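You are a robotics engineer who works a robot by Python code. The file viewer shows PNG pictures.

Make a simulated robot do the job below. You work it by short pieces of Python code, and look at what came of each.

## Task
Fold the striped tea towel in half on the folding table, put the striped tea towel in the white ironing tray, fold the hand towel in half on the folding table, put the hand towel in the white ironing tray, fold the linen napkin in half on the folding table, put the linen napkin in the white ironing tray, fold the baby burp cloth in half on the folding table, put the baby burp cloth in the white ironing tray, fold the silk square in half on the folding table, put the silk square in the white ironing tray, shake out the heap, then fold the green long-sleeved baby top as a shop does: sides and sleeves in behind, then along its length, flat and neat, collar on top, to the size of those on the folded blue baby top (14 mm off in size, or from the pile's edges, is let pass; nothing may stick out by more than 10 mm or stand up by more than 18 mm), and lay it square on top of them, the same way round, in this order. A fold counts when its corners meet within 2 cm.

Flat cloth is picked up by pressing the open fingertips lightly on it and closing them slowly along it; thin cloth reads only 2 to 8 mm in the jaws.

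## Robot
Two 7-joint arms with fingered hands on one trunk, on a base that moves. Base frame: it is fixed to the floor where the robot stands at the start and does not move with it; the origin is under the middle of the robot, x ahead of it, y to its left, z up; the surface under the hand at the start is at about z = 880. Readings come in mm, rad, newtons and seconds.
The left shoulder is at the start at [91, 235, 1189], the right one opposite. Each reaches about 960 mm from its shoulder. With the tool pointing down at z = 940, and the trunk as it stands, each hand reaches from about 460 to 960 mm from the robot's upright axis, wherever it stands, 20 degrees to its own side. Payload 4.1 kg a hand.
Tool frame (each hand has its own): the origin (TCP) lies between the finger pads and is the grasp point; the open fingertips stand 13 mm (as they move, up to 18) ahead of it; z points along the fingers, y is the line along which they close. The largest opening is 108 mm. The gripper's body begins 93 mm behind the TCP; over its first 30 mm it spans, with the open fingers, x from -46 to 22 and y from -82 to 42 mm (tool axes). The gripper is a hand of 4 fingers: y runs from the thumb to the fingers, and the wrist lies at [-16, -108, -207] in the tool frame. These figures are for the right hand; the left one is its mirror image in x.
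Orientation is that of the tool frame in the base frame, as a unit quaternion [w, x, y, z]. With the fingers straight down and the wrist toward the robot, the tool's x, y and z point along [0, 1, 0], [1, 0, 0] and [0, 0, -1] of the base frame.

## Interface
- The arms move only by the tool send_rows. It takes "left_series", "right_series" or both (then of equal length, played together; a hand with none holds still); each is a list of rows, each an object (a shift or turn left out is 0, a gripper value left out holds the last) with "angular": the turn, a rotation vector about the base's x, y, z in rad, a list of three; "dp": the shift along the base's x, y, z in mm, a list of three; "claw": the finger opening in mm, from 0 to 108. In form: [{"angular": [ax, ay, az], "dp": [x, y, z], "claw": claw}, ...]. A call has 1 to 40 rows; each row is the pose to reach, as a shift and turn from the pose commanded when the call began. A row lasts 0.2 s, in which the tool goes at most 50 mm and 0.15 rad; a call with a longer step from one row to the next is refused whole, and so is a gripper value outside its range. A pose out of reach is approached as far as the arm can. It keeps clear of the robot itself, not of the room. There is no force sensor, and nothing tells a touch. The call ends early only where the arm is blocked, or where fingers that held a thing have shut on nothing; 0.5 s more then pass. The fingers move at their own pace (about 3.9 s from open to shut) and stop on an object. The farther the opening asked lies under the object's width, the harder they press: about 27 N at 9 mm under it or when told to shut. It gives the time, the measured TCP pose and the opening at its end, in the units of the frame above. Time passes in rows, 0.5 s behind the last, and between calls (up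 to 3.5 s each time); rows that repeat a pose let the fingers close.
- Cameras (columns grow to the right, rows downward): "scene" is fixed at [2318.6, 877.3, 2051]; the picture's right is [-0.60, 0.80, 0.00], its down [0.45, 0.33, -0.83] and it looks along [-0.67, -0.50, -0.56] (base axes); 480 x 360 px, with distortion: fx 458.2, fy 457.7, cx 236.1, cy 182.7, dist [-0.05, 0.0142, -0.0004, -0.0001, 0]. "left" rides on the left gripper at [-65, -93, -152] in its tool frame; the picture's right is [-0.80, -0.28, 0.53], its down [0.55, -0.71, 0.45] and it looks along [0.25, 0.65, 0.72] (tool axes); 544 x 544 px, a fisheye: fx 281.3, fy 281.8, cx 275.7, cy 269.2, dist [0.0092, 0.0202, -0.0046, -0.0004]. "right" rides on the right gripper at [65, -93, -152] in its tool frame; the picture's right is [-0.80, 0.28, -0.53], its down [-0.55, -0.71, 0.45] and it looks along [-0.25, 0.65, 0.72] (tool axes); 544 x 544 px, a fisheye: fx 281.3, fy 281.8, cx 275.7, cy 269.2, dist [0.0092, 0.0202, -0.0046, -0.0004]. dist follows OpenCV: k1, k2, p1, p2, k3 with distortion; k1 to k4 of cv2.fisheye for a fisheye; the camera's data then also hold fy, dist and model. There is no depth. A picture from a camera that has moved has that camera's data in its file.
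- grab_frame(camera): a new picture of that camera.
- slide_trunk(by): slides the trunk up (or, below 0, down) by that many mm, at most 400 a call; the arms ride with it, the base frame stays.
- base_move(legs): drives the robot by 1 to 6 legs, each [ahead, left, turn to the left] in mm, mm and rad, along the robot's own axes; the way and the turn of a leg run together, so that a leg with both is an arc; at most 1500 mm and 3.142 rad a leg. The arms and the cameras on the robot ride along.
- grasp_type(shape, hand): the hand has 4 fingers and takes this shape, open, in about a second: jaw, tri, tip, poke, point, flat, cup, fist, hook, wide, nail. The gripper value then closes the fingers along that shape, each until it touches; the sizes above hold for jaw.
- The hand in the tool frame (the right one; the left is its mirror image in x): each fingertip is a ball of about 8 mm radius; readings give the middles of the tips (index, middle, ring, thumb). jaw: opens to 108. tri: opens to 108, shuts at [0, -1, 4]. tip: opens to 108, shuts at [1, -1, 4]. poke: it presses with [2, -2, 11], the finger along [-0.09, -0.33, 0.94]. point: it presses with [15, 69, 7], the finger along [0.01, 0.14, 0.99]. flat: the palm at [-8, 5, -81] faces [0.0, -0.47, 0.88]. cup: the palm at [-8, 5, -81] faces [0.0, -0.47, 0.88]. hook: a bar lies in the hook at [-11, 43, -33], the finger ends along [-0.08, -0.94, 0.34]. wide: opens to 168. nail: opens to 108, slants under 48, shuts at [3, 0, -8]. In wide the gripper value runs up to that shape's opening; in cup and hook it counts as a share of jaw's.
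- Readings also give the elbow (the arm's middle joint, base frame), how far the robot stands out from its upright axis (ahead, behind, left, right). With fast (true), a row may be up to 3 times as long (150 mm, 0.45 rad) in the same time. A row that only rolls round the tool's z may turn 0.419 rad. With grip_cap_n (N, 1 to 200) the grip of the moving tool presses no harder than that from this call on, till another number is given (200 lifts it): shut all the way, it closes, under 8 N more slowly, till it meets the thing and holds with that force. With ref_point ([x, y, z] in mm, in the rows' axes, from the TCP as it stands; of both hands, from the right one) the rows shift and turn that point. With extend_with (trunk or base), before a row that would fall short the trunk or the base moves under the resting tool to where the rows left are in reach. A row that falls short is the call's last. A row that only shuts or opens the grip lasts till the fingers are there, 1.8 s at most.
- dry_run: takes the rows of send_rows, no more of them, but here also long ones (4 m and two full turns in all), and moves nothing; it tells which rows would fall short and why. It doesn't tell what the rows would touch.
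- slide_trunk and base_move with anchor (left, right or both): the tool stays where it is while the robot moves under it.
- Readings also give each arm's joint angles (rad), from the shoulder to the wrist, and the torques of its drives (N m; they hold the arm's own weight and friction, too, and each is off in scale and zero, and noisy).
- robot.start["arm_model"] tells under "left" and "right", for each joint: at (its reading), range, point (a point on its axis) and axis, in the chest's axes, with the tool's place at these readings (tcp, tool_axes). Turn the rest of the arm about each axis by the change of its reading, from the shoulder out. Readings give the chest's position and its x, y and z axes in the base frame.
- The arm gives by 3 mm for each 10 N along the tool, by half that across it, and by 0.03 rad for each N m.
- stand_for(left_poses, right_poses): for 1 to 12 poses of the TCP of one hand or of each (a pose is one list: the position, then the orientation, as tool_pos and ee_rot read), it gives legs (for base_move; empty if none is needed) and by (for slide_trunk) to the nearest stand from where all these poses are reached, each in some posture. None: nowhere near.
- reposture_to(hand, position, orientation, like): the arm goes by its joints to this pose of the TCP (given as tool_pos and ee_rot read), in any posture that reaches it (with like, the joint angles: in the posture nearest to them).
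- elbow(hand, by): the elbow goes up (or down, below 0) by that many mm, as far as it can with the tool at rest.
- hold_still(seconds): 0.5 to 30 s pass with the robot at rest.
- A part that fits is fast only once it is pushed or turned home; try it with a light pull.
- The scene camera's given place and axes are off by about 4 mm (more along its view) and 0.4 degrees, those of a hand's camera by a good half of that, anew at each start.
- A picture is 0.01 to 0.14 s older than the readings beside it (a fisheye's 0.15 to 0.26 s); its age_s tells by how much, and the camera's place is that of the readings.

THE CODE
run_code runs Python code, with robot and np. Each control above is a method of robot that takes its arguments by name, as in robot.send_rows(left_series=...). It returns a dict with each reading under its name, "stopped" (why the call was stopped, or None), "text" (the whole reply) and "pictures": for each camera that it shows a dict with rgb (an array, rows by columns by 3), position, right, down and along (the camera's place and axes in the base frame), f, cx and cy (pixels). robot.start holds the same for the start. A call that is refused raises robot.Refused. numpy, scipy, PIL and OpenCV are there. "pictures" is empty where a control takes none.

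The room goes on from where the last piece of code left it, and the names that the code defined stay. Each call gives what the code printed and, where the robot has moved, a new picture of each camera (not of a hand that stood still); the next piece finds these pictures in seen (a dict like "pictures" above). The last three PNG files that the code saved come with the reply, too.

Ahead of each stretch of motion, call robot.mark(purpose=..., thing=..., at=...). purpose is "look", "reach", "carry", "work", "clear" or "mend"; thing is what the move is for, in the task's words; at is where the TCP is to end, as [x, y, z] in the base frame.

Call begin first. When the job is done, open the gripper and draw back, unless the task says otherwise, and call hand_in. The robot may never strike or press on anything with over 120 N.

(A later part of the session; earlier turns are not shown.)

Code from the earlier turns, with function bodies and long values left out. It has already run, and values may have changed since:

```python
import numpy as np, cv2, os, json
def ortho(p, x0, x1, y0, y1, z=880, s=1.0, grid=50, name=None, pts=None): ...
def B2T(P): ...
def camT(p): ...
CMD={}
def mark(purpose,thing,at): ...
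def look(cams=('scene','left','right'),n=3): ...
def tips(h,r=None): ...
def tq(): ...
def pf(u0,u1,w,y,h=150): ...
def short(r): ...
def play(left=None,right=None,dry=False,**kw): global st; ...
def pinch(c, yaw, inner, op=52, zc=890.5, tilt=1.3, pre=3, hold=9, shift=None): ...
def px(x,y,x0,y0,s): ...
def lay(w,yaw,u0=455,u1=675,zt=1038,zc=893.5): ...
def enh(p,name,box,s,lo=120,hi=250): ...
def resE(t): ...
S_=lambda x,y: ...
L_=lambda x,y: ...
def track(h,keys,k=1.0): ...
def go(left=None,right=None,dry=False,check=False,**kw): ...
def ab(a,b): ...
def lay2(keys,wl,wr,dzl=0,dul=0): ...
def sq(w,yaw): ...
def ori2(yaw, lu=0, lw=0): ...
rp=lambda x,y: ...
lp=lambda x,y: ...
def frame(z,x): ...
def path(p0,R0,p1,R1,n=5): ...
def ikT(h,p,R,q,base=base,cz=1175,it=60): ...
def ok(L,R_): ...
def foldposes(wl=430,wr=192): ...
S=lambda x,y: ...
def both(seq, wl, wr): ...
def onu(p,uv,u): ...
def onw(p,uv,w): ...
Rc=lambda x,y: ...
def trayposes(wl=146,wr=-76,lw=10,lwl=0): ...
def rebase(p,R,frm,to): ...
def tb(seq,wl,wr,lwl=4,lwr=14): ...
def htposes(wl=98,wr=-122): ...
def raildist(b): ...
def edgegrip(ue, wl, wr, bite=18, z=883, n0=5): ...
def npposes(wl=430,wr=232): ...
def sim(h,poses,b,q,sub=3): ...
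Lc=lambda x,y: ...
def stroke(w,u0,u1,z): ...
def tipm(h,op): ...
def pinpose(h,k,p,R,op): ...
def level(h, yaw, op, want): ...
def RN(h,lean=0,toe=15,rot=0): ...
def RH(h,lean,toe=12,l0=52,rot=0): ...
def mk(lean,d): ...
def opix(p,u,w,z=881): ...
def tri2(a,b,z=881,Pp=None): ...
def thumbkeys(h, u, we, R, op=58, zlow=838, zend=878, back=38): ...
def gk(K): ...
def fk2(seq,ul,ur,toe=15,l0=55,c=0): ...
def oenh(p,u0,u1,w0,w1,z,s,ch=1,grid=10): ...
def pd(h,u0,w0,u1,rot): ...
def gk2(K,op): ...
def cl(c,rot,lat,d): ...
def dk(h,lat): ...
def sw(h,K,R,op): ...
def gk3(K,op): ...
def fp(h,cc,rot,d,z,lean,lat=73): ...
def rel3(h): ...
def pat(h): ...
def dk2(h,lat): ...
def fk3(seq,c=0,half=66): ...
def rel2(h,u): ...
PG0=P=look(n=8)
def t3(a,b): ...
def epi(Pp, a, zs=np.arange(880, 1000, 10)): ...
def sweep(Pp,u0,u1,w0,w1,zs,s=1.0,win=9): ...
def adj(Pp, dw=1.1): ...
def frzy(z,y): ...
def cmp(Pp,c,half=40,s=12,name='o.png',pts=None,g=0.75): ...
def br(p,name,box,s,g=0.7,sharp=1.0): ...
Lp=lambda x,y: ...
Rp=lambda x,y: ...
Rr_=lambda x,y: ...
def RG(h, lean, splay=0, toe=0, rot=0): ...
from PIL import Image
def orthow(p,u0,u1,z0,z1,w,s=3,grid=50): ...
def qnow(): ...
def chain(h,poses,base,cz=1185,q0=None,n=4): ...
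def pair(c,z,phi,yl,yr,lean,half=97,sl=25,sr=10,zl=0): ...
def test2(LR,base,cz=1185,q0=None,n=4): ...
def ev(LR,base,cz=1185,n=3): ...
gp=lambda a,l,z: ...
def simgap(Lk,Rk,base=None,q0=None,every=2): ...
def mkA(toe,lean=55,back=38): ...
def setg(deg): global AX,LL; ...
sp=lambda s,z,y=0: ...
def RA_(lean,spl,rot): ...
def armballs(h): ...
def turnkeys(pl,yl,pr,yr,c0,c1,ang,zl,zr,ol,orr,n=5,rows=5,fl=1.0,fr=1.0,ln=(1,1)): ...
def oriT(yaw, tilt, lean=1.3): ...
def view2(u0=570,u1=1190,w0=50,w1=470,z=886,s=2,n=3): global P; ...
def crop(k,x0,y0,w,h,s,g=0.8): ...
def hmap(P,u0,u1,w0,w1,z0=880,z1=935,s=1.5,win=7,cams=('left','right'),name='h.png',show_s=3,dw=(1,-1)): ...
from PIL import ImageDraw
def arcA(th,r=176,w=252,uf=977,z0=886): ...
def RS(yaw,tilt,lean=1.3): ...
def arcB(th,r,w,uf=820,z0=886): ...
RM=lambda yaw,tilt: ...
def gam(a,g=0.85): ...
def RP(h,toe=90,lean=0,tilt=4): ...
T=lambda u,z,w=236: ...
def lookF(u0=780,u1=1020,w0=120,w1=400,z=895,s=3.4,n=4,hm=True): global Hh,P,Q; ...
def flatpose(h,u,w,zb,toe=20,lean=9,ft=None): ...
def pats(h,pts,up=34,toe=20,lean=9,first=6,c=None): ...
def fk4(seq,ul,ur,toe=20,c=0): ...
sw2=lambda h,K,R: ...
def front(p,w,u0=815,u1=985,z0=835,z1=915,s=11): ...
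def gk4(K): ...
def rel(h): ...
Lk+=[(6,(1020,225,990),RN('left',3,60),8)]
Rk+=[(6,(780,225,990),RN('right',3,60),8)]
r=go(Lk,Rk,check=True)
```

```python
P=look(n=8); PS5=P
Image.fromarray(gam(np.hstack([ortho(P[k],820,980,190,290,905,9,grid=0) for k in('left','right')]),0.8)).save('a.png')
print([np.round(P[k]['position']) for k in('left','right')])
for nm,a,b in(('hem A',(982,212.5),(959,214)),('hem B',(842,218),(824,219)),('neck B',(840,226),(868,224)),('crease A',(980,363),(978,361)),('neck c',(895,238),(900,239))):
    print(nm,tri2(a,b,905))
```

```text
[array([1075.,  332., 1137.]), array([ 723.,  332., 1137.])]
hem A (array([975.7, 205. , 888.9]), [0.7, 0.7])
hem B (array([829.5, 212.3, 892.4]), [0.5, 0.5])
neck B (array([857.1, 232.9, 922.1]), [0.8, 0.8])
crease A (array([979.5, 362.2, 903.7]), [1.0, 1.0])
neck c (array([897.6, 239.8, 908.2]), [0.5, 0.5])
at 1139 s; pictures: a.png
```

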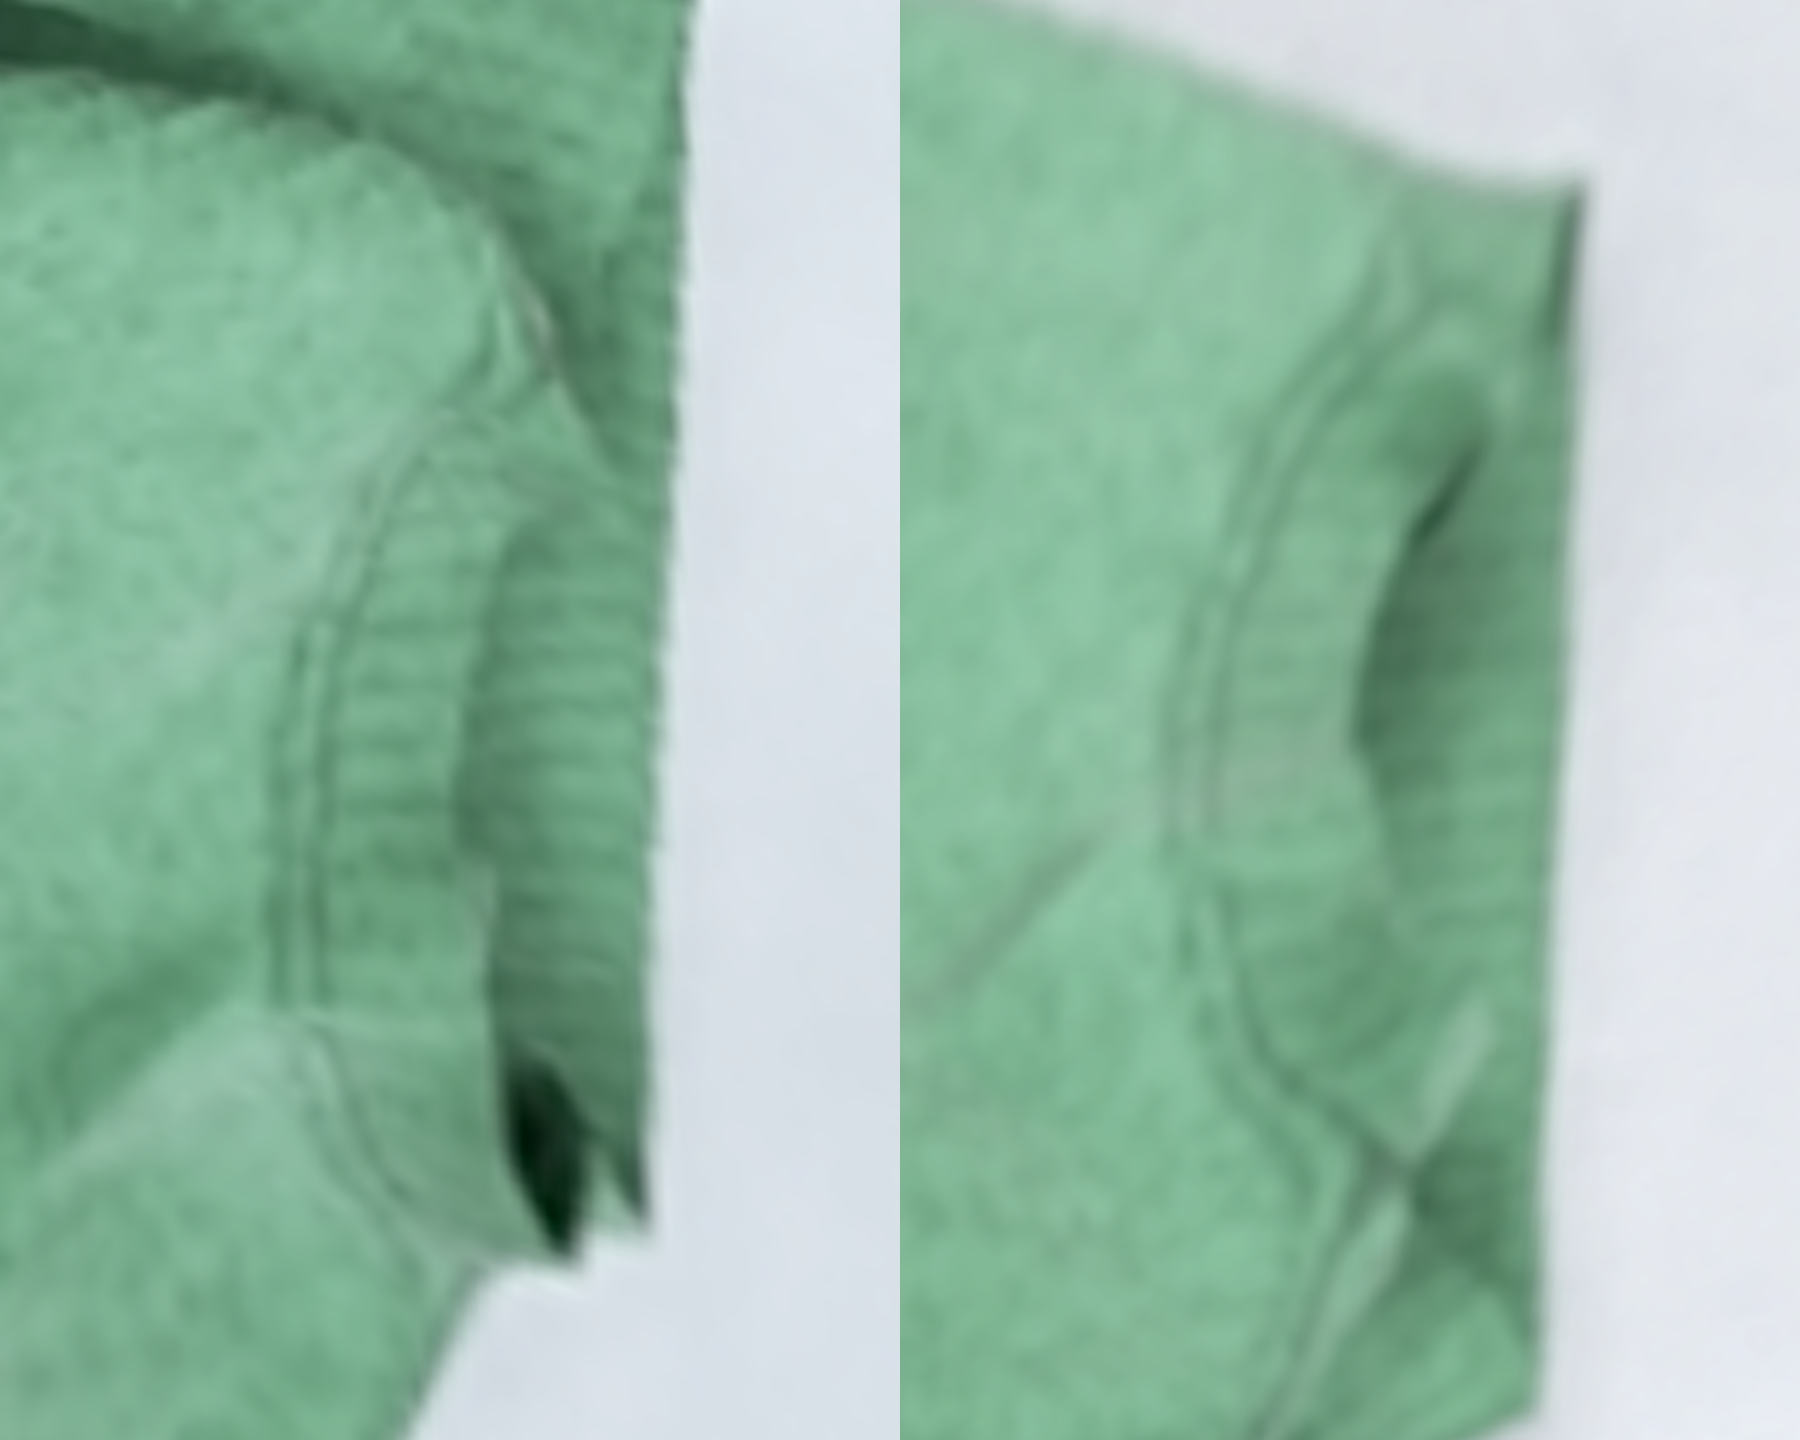

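```python
import os
print(os.getcwd(), sorted(os.listdir('.'))[:60])
cands=[]
for k,v in list(globals().items()):
    if isinstance(v,dict) and 'rgb' in v: cands.append((k,np.round(v['position']).tolist()))
    if isinstance(v,(list,tuple)) and len(v) and isinstance(v[0],dict): cands.append((k,len(v),list(v[0].keys())[:5]))
print(cands)
Image.fromarray(gam(np.hstack([PG0[k]['rgb'] for k in('left','right')]))).resize((1900,950)).save('a.png')
```

```text
/workdir/runs/start0 ['.link', '.mark', '.new', '.shown', 'a.png', 'b.png', 'c.png', 'h.png', 'l.png', 'l2.png', 'now.json', 'o.png', 'o2.png', 'o3.png', 'pics', 'pile.png', 'printed.txt', 'r.png', 'r0.png', 'r2.png', 's.png', 's2.png', 'w.png']
[('p', [1265.0, 286.0, 1086.0]), ('AIR1', [345.0, 337.0, 982.0]), ('A', [396.0, 267.0, 1247.0]), ('views', 6, ['position', 'right', 'down', 'along', 'f'])]
at 1139 s; pictures: a.png
```

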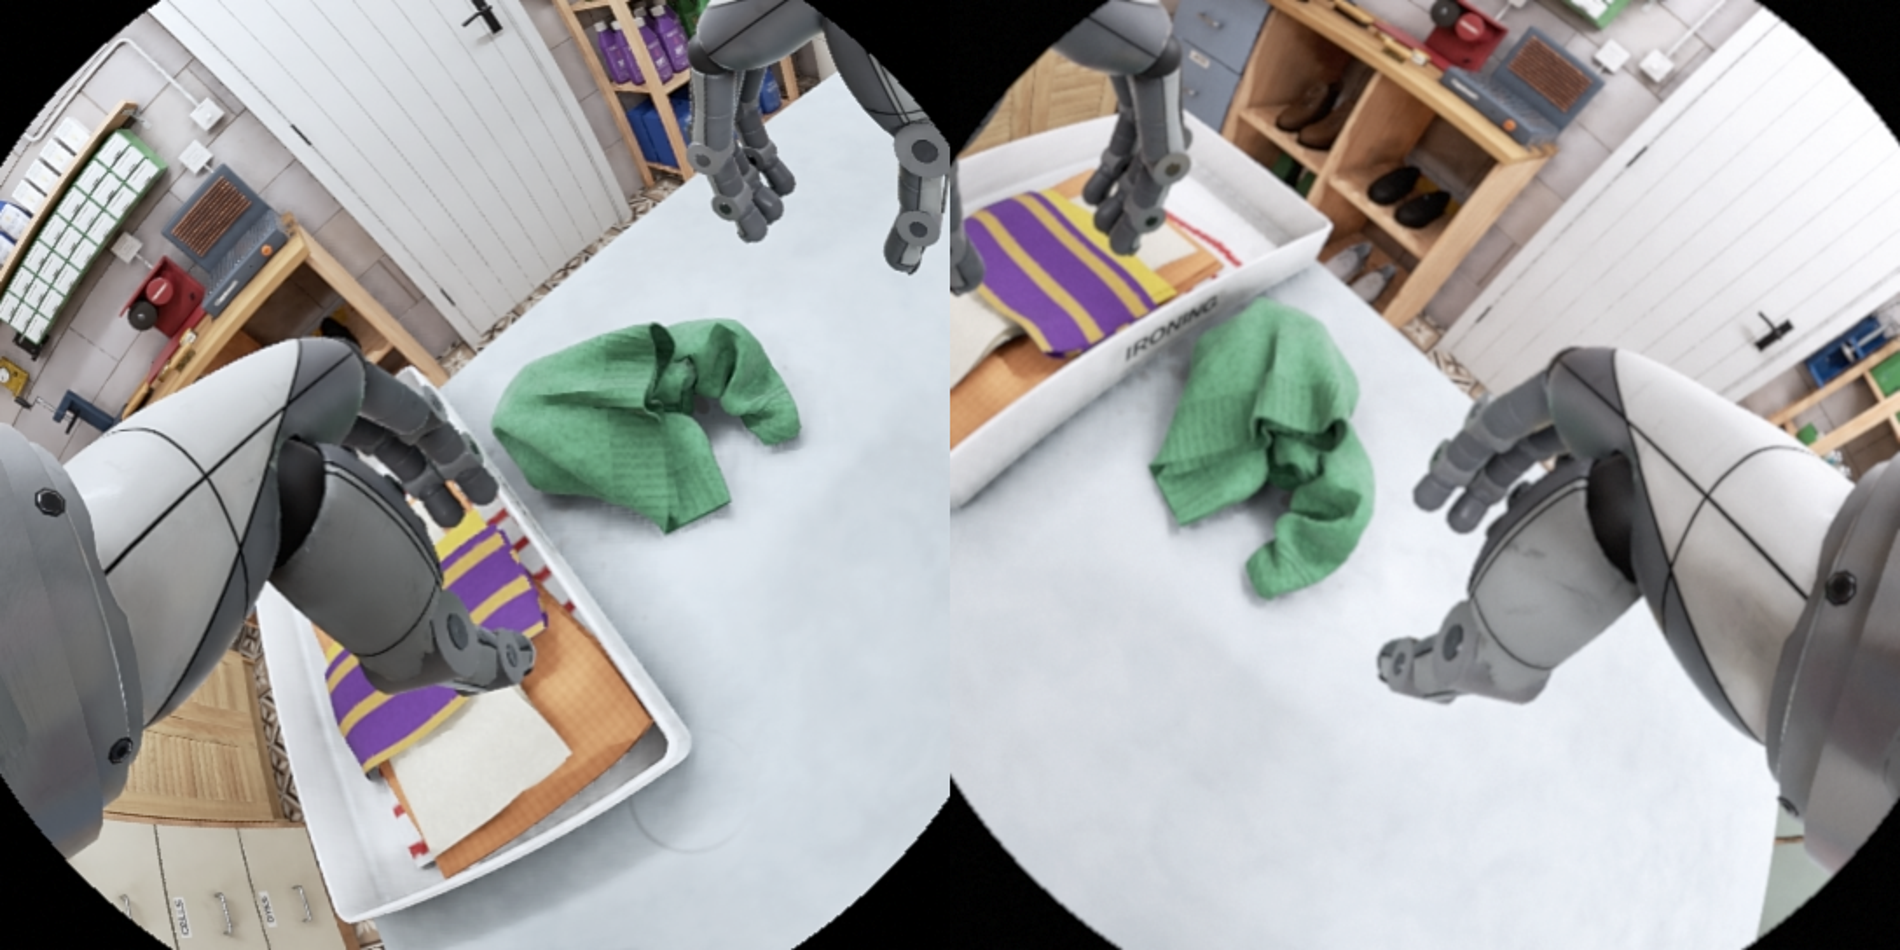

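```python
fs=sorted(os.listdir('pics'),key=lambda f: os.path.getmtime('pics/'+f)); print(len(fs)); print(fs[:12]); print(fs[-24:])
im=Image.open('pics/'+[f for f in fs if f.endswith('.png')][-1]); print(im.size,{k:str(v)[:300] for k,v in im.info.items()})
```

```text
6592
['1530_scene.json', '2211_right.json', '213_right.png', '738_right.png', '294_right.json', '2458_right.png', '3280_right.json', '1335_left.png', '1658_left.png', '222_right.json', '1172_right.json', '321_left.json']
['1158_left.json', '084_left.png', '1083_left.png', '2193_scene.json', '1410_right.png', '1688_right.png', '2594_left.json', '2222_scene.png', '1060_left.json', '933_scene.png', '3015_scene.png', '2266_right.png', '1556_scene.png', '1159_left.png', '3089_left.json', '2010_scene.json', '2176_scene.json', '1979_right.png', '1390_right.png', '961_scene.json', '2072_left.json', '793_scene.json', '2099_right.json', '2135_left.png']
(544, 544) {}
at 1139 s; pictures: none, as the robot has not moved
```

```python
import json
idx=sorted([(int(f.split('_')[0]),f.split('_')[1][:-5]) for f in os.listdir('pics') if f.endswith('.json')])
print(idx[-5:]); d=json.load(open('pics/%03d_%s.json'%idx[-1])); print({k:v for k,v in d.items()})
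def loadpic(i,c):
    d=json.load(open('pics/%03d_%s.json'%(i,c))); d={k:(np.array(v) if isinstance(v,list) else v) for k,v in d.items()}
    d['rgb']=np.array(Image.open('pics/%03d_%s.png'%(i,c)).convert('RGB')); return d
groups=[]
for i,c in idx:
    if c!='left' or i<2000: continue
    d=json.load(open('pics/%03d_%s.json'%(i,c))); p=np.array(d['position'])
    if groups and np.linalg.norm(groups[-1][1]-p)<2 and i-groups[-1][0][-1]<12: groups[-1][0].append(i)
    else: groups.append([[i],p])
print(len(groups))
th=[]
for g,p in groups:
    a=np.array(Image.open('pics/%03d_left.png'%g[-1]).convert('RGB')).astype(int); fr=((a[...,1]>a[...,0]+25)&(a[...,1]>a[...,2]+12)).mean()
    if fr>0.03: th.append((g,fr))
print(len(th),[g[-1] for g,_ in th])
```

```text
[(3342, 'right'), (3343, 'right'), (3344, 'right'), (3345, 'right'), (3346, 'right')]
{'position': [791.4, 85.2, 1136.7], 'right': [-0.4299, -0.7185, 0.5467], 'down': [-0.8602, 0.142, -0.4898], 'along': [0.2743, -0.6808, -0.6792], 'f': 281.3, 'cx': 275.7, 'cy': 269.2, 'fy': 281.8, 'dist': [0.0092, 0.0202, -0.0046, -0.0004], 'model': 'fisheye', 'age_s': 0.177}
65
49 [2217, 2236, 2255, 2290, 2321, 2340, 2362, 2366, 2369, 2410, 2422, 2468, 2480, 2492, 2504, 2518, 2535, 2549, 2573, 2585, 2588, 2600, 2612, 2636, 2654, 2678, 2702, 2733, 2772, 2810, 2840, 2868, 2921, 2966, 2987, 3007, 3024, 3049, 3074, 3100, 3113, 3142, 3175, 3191, 3214, 3280, 3293, 3306, 3338]
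at 1139 s; pictures: none, as the robot has not moved
```

```python
ids=[g[-1] for g,_ in th][:32]
sheet=Image.new('RGB',(8*240,4*240))
for n,i in enumerate(ids):
    I=Image.open('pics/%03d_left.png'%i).convert('RGB').resize((240,240)); ImageDraw.Draw(I).text((3,3),str(i),fill=(255,255,0)); sheet.paste(I,((n%8)*240,(n//8)*240))
sheet.save('a.png')
```

```text
at 1139 s; pictures: a.png
```

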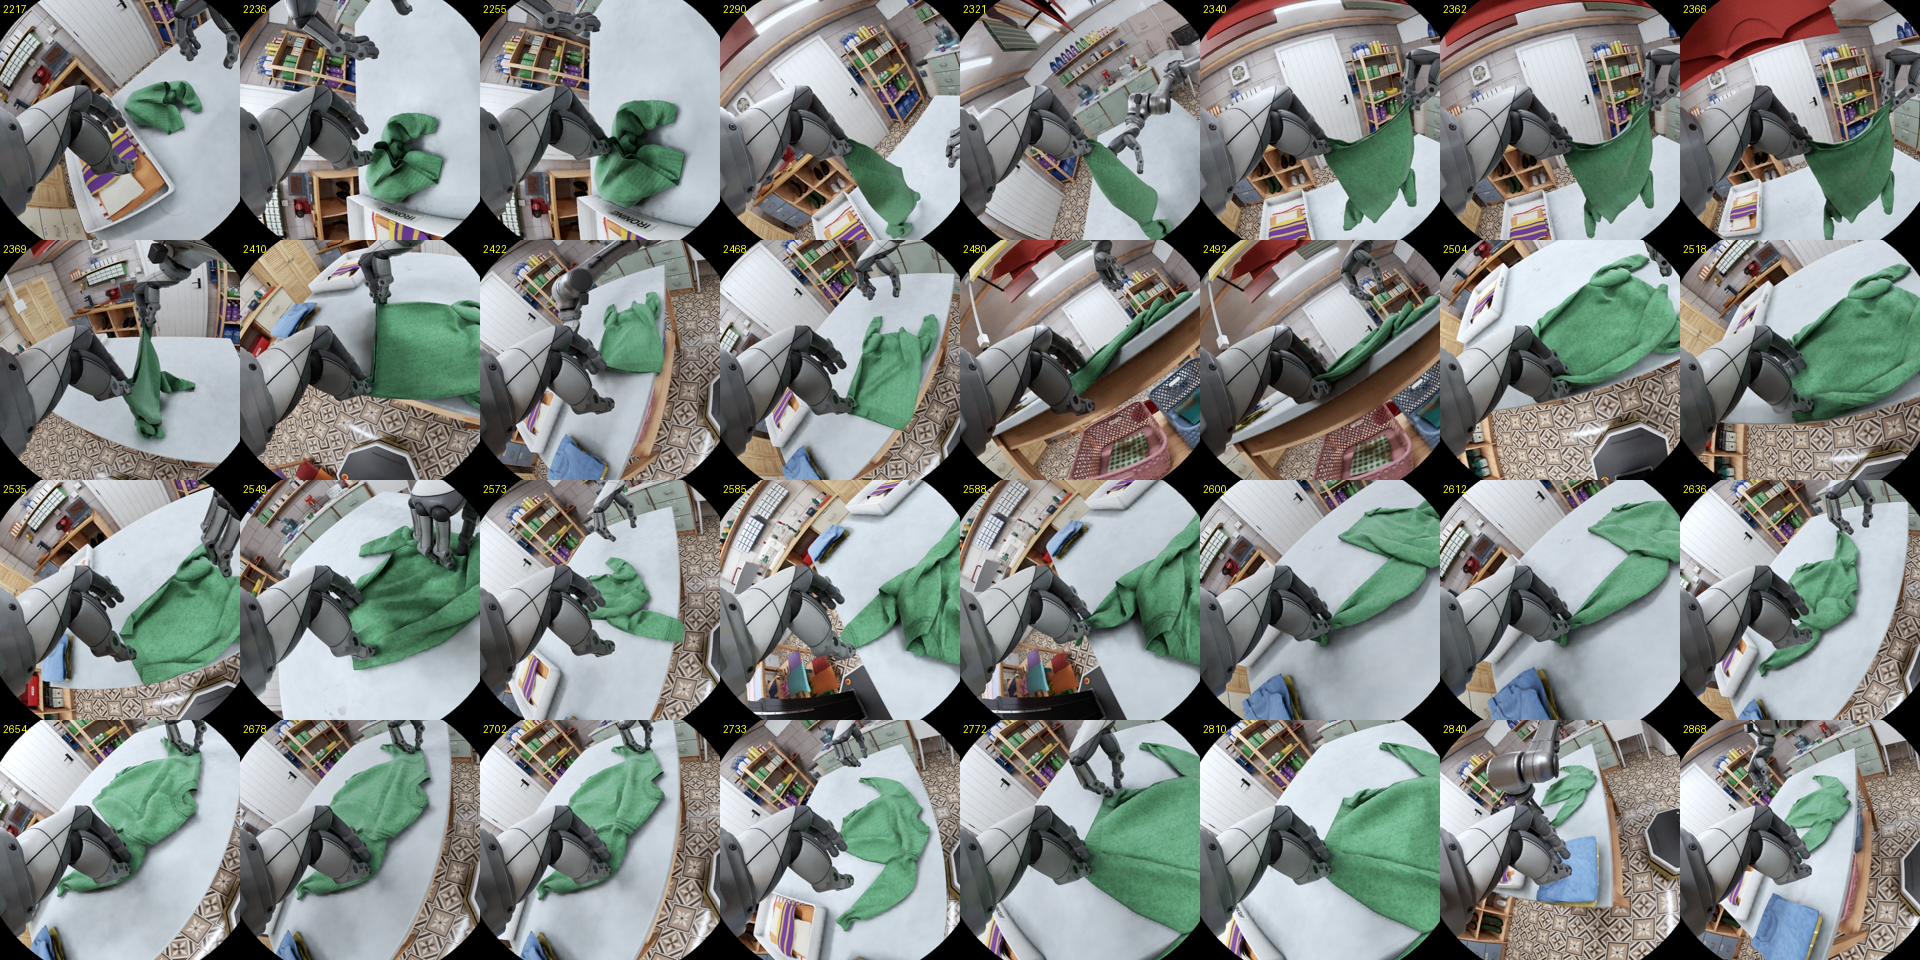

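```python
G={g[-1]:g for g,_ in th}
def avgpic(i,c):
    g=G[i]; 
    if c=='right':
        p0=None; L=[j for j,cc in idx if cc=='right' and g[0]-3<=j<=g[-1]+10]
        ref=np.array(json.load(open('pics/%03d_right.json'%[j for j in L if j>g[0]+2][0]))['position'])
        g=[j for j in L if np.linalg.norm(np.array(json.load(open('pics/%03d_right.json'%j))['position'])-ref)<2]
    g=g[-6:]; d=loadpic(g[-1],c); d['rgb']=np.mean([loadpic(j,c)['rgb'] for j in g],0).astype(np.uint8); return camT(d)
rows=[]
for i in (2654,2702,2733):
    rows.append(np.hstack([ortho(avgpic(i,c),780,1020,340,480,885,2.7,grid=0).transpose(1,0,2)[:,::-1] if False else np.rot90(ortho(avgpic(i,c),780,1020,340,480,885,3.9,grid=0),-1) for c in('left','right')]))
Image.fromarray(gam(np.vstack(rows),0.85)).save('a.png')
sheet=Image.new('RGB',(3*640,2*640))
for n,(i,c) in enumerate([(2362,'left'),(2362,'right'),(2410,'right'),(2422,'right'),(2468,'right'),(2573,'right')]):
    sheet.paste(Image.fromarray(avgpic(i,c)['rgb']).resize((640,640)),((n%3)*640,(n//3)*640))
sheet.save('b.png')
```

```text
at 1139 s; pictures: a.png, b.png
```

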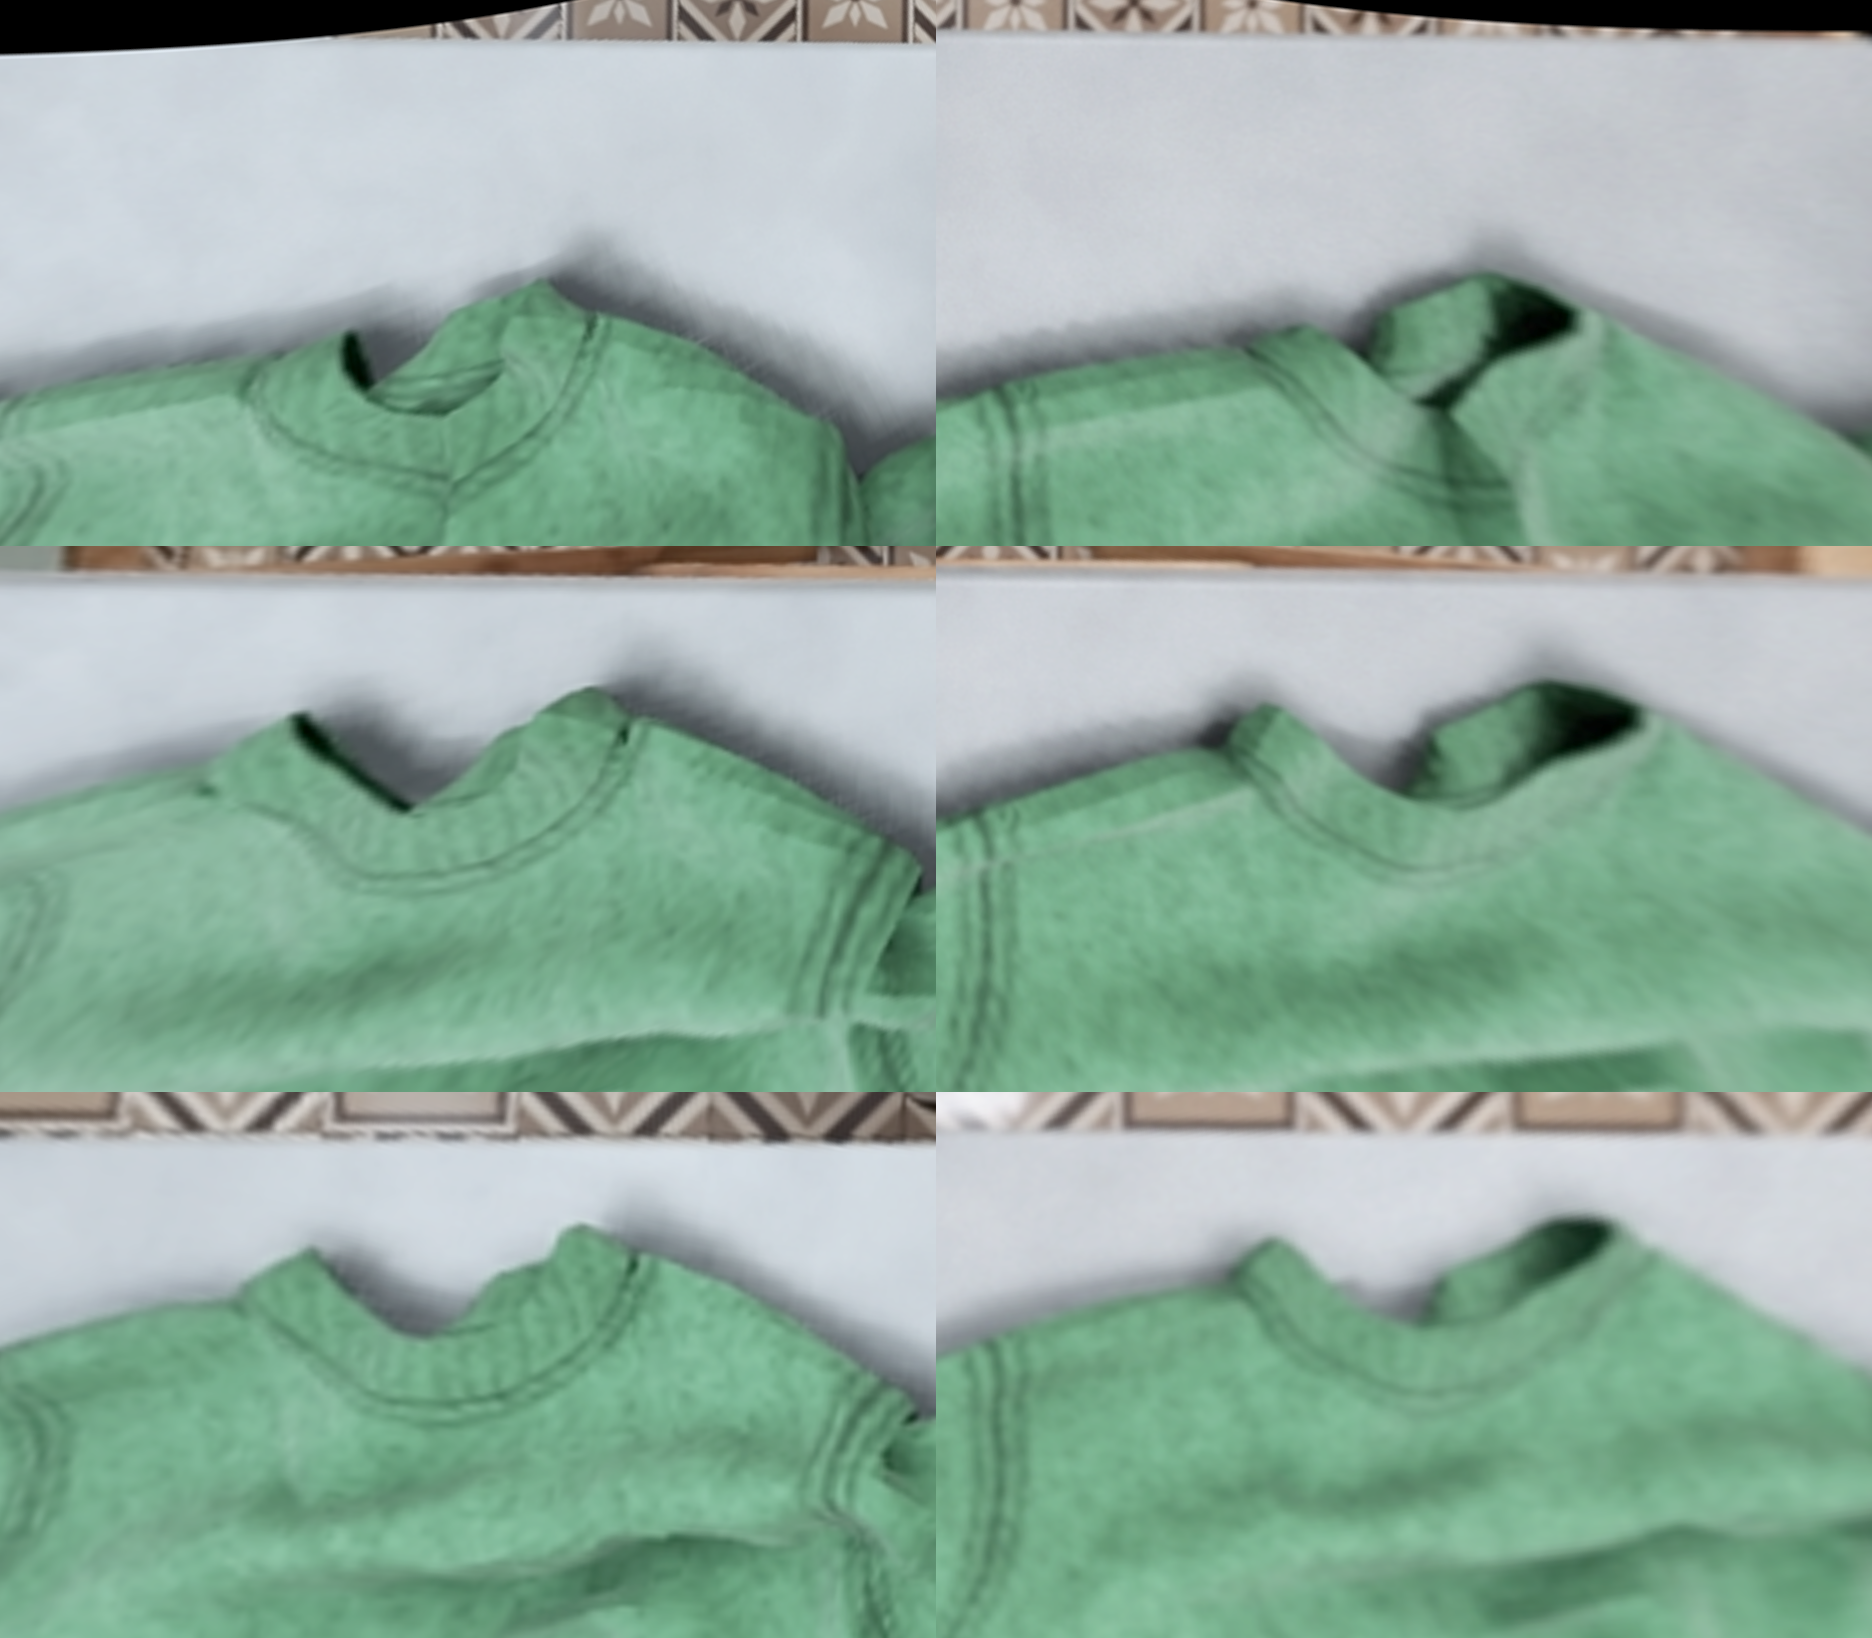

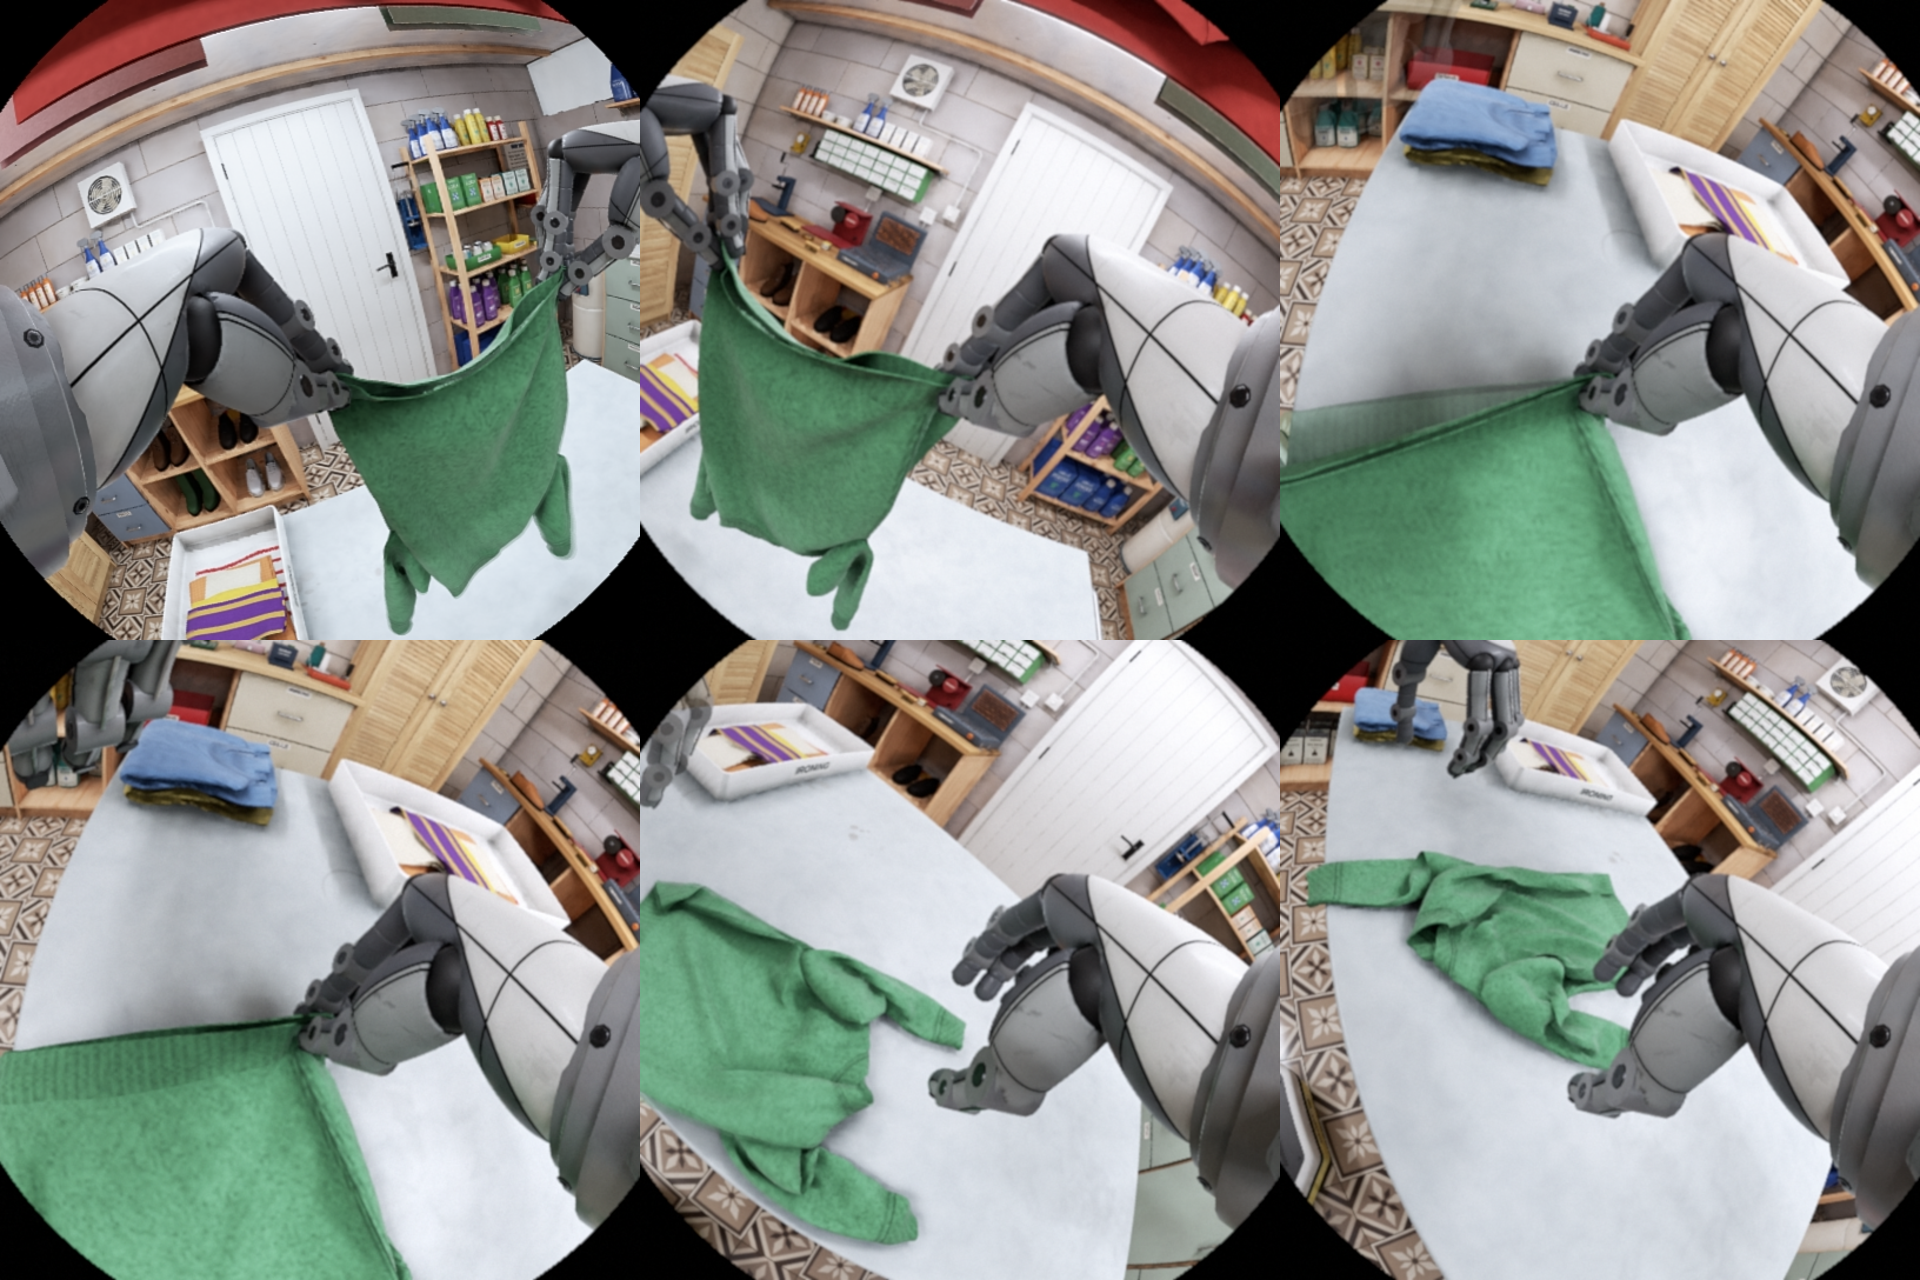

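```python
def enh(a,g=0.8,k=2.2):
    f=a.astype(np.float32); b=cv2.GaussianBlur(f,(0,0),22); return gam(np.clip(b+k*(f-b),0,255),g)
A=avgpic(2702,'left'); Bq=avgpic(2702,'right'); C=avgpic(2733,'left')
Image.fromarray(np.vstack([enh(np.rot90(ortho(x,760,1040,370,455,885,6.8,grid=0),-1)) for x in (A,Bq,C)])).save('a.png')
Image.fromarray(np.hstack([enh(cv2.resize(avgpic(2588,'left')['rgb'][180:530,300:544],None,fx=3.9,fy=3.9,interpolation=cv2.INTER_CUBIC),k=1.6),enh(cv2.resize(avgpic(2585,'left')['rgb'][180:530,300:544],None,fx=3.9,fy=3.9,interpolation=cv2.INTER_CUBIC),k=1.6)])).save('b.png')
```

```text
at 1139 s; pictures: a.png, b.png
```

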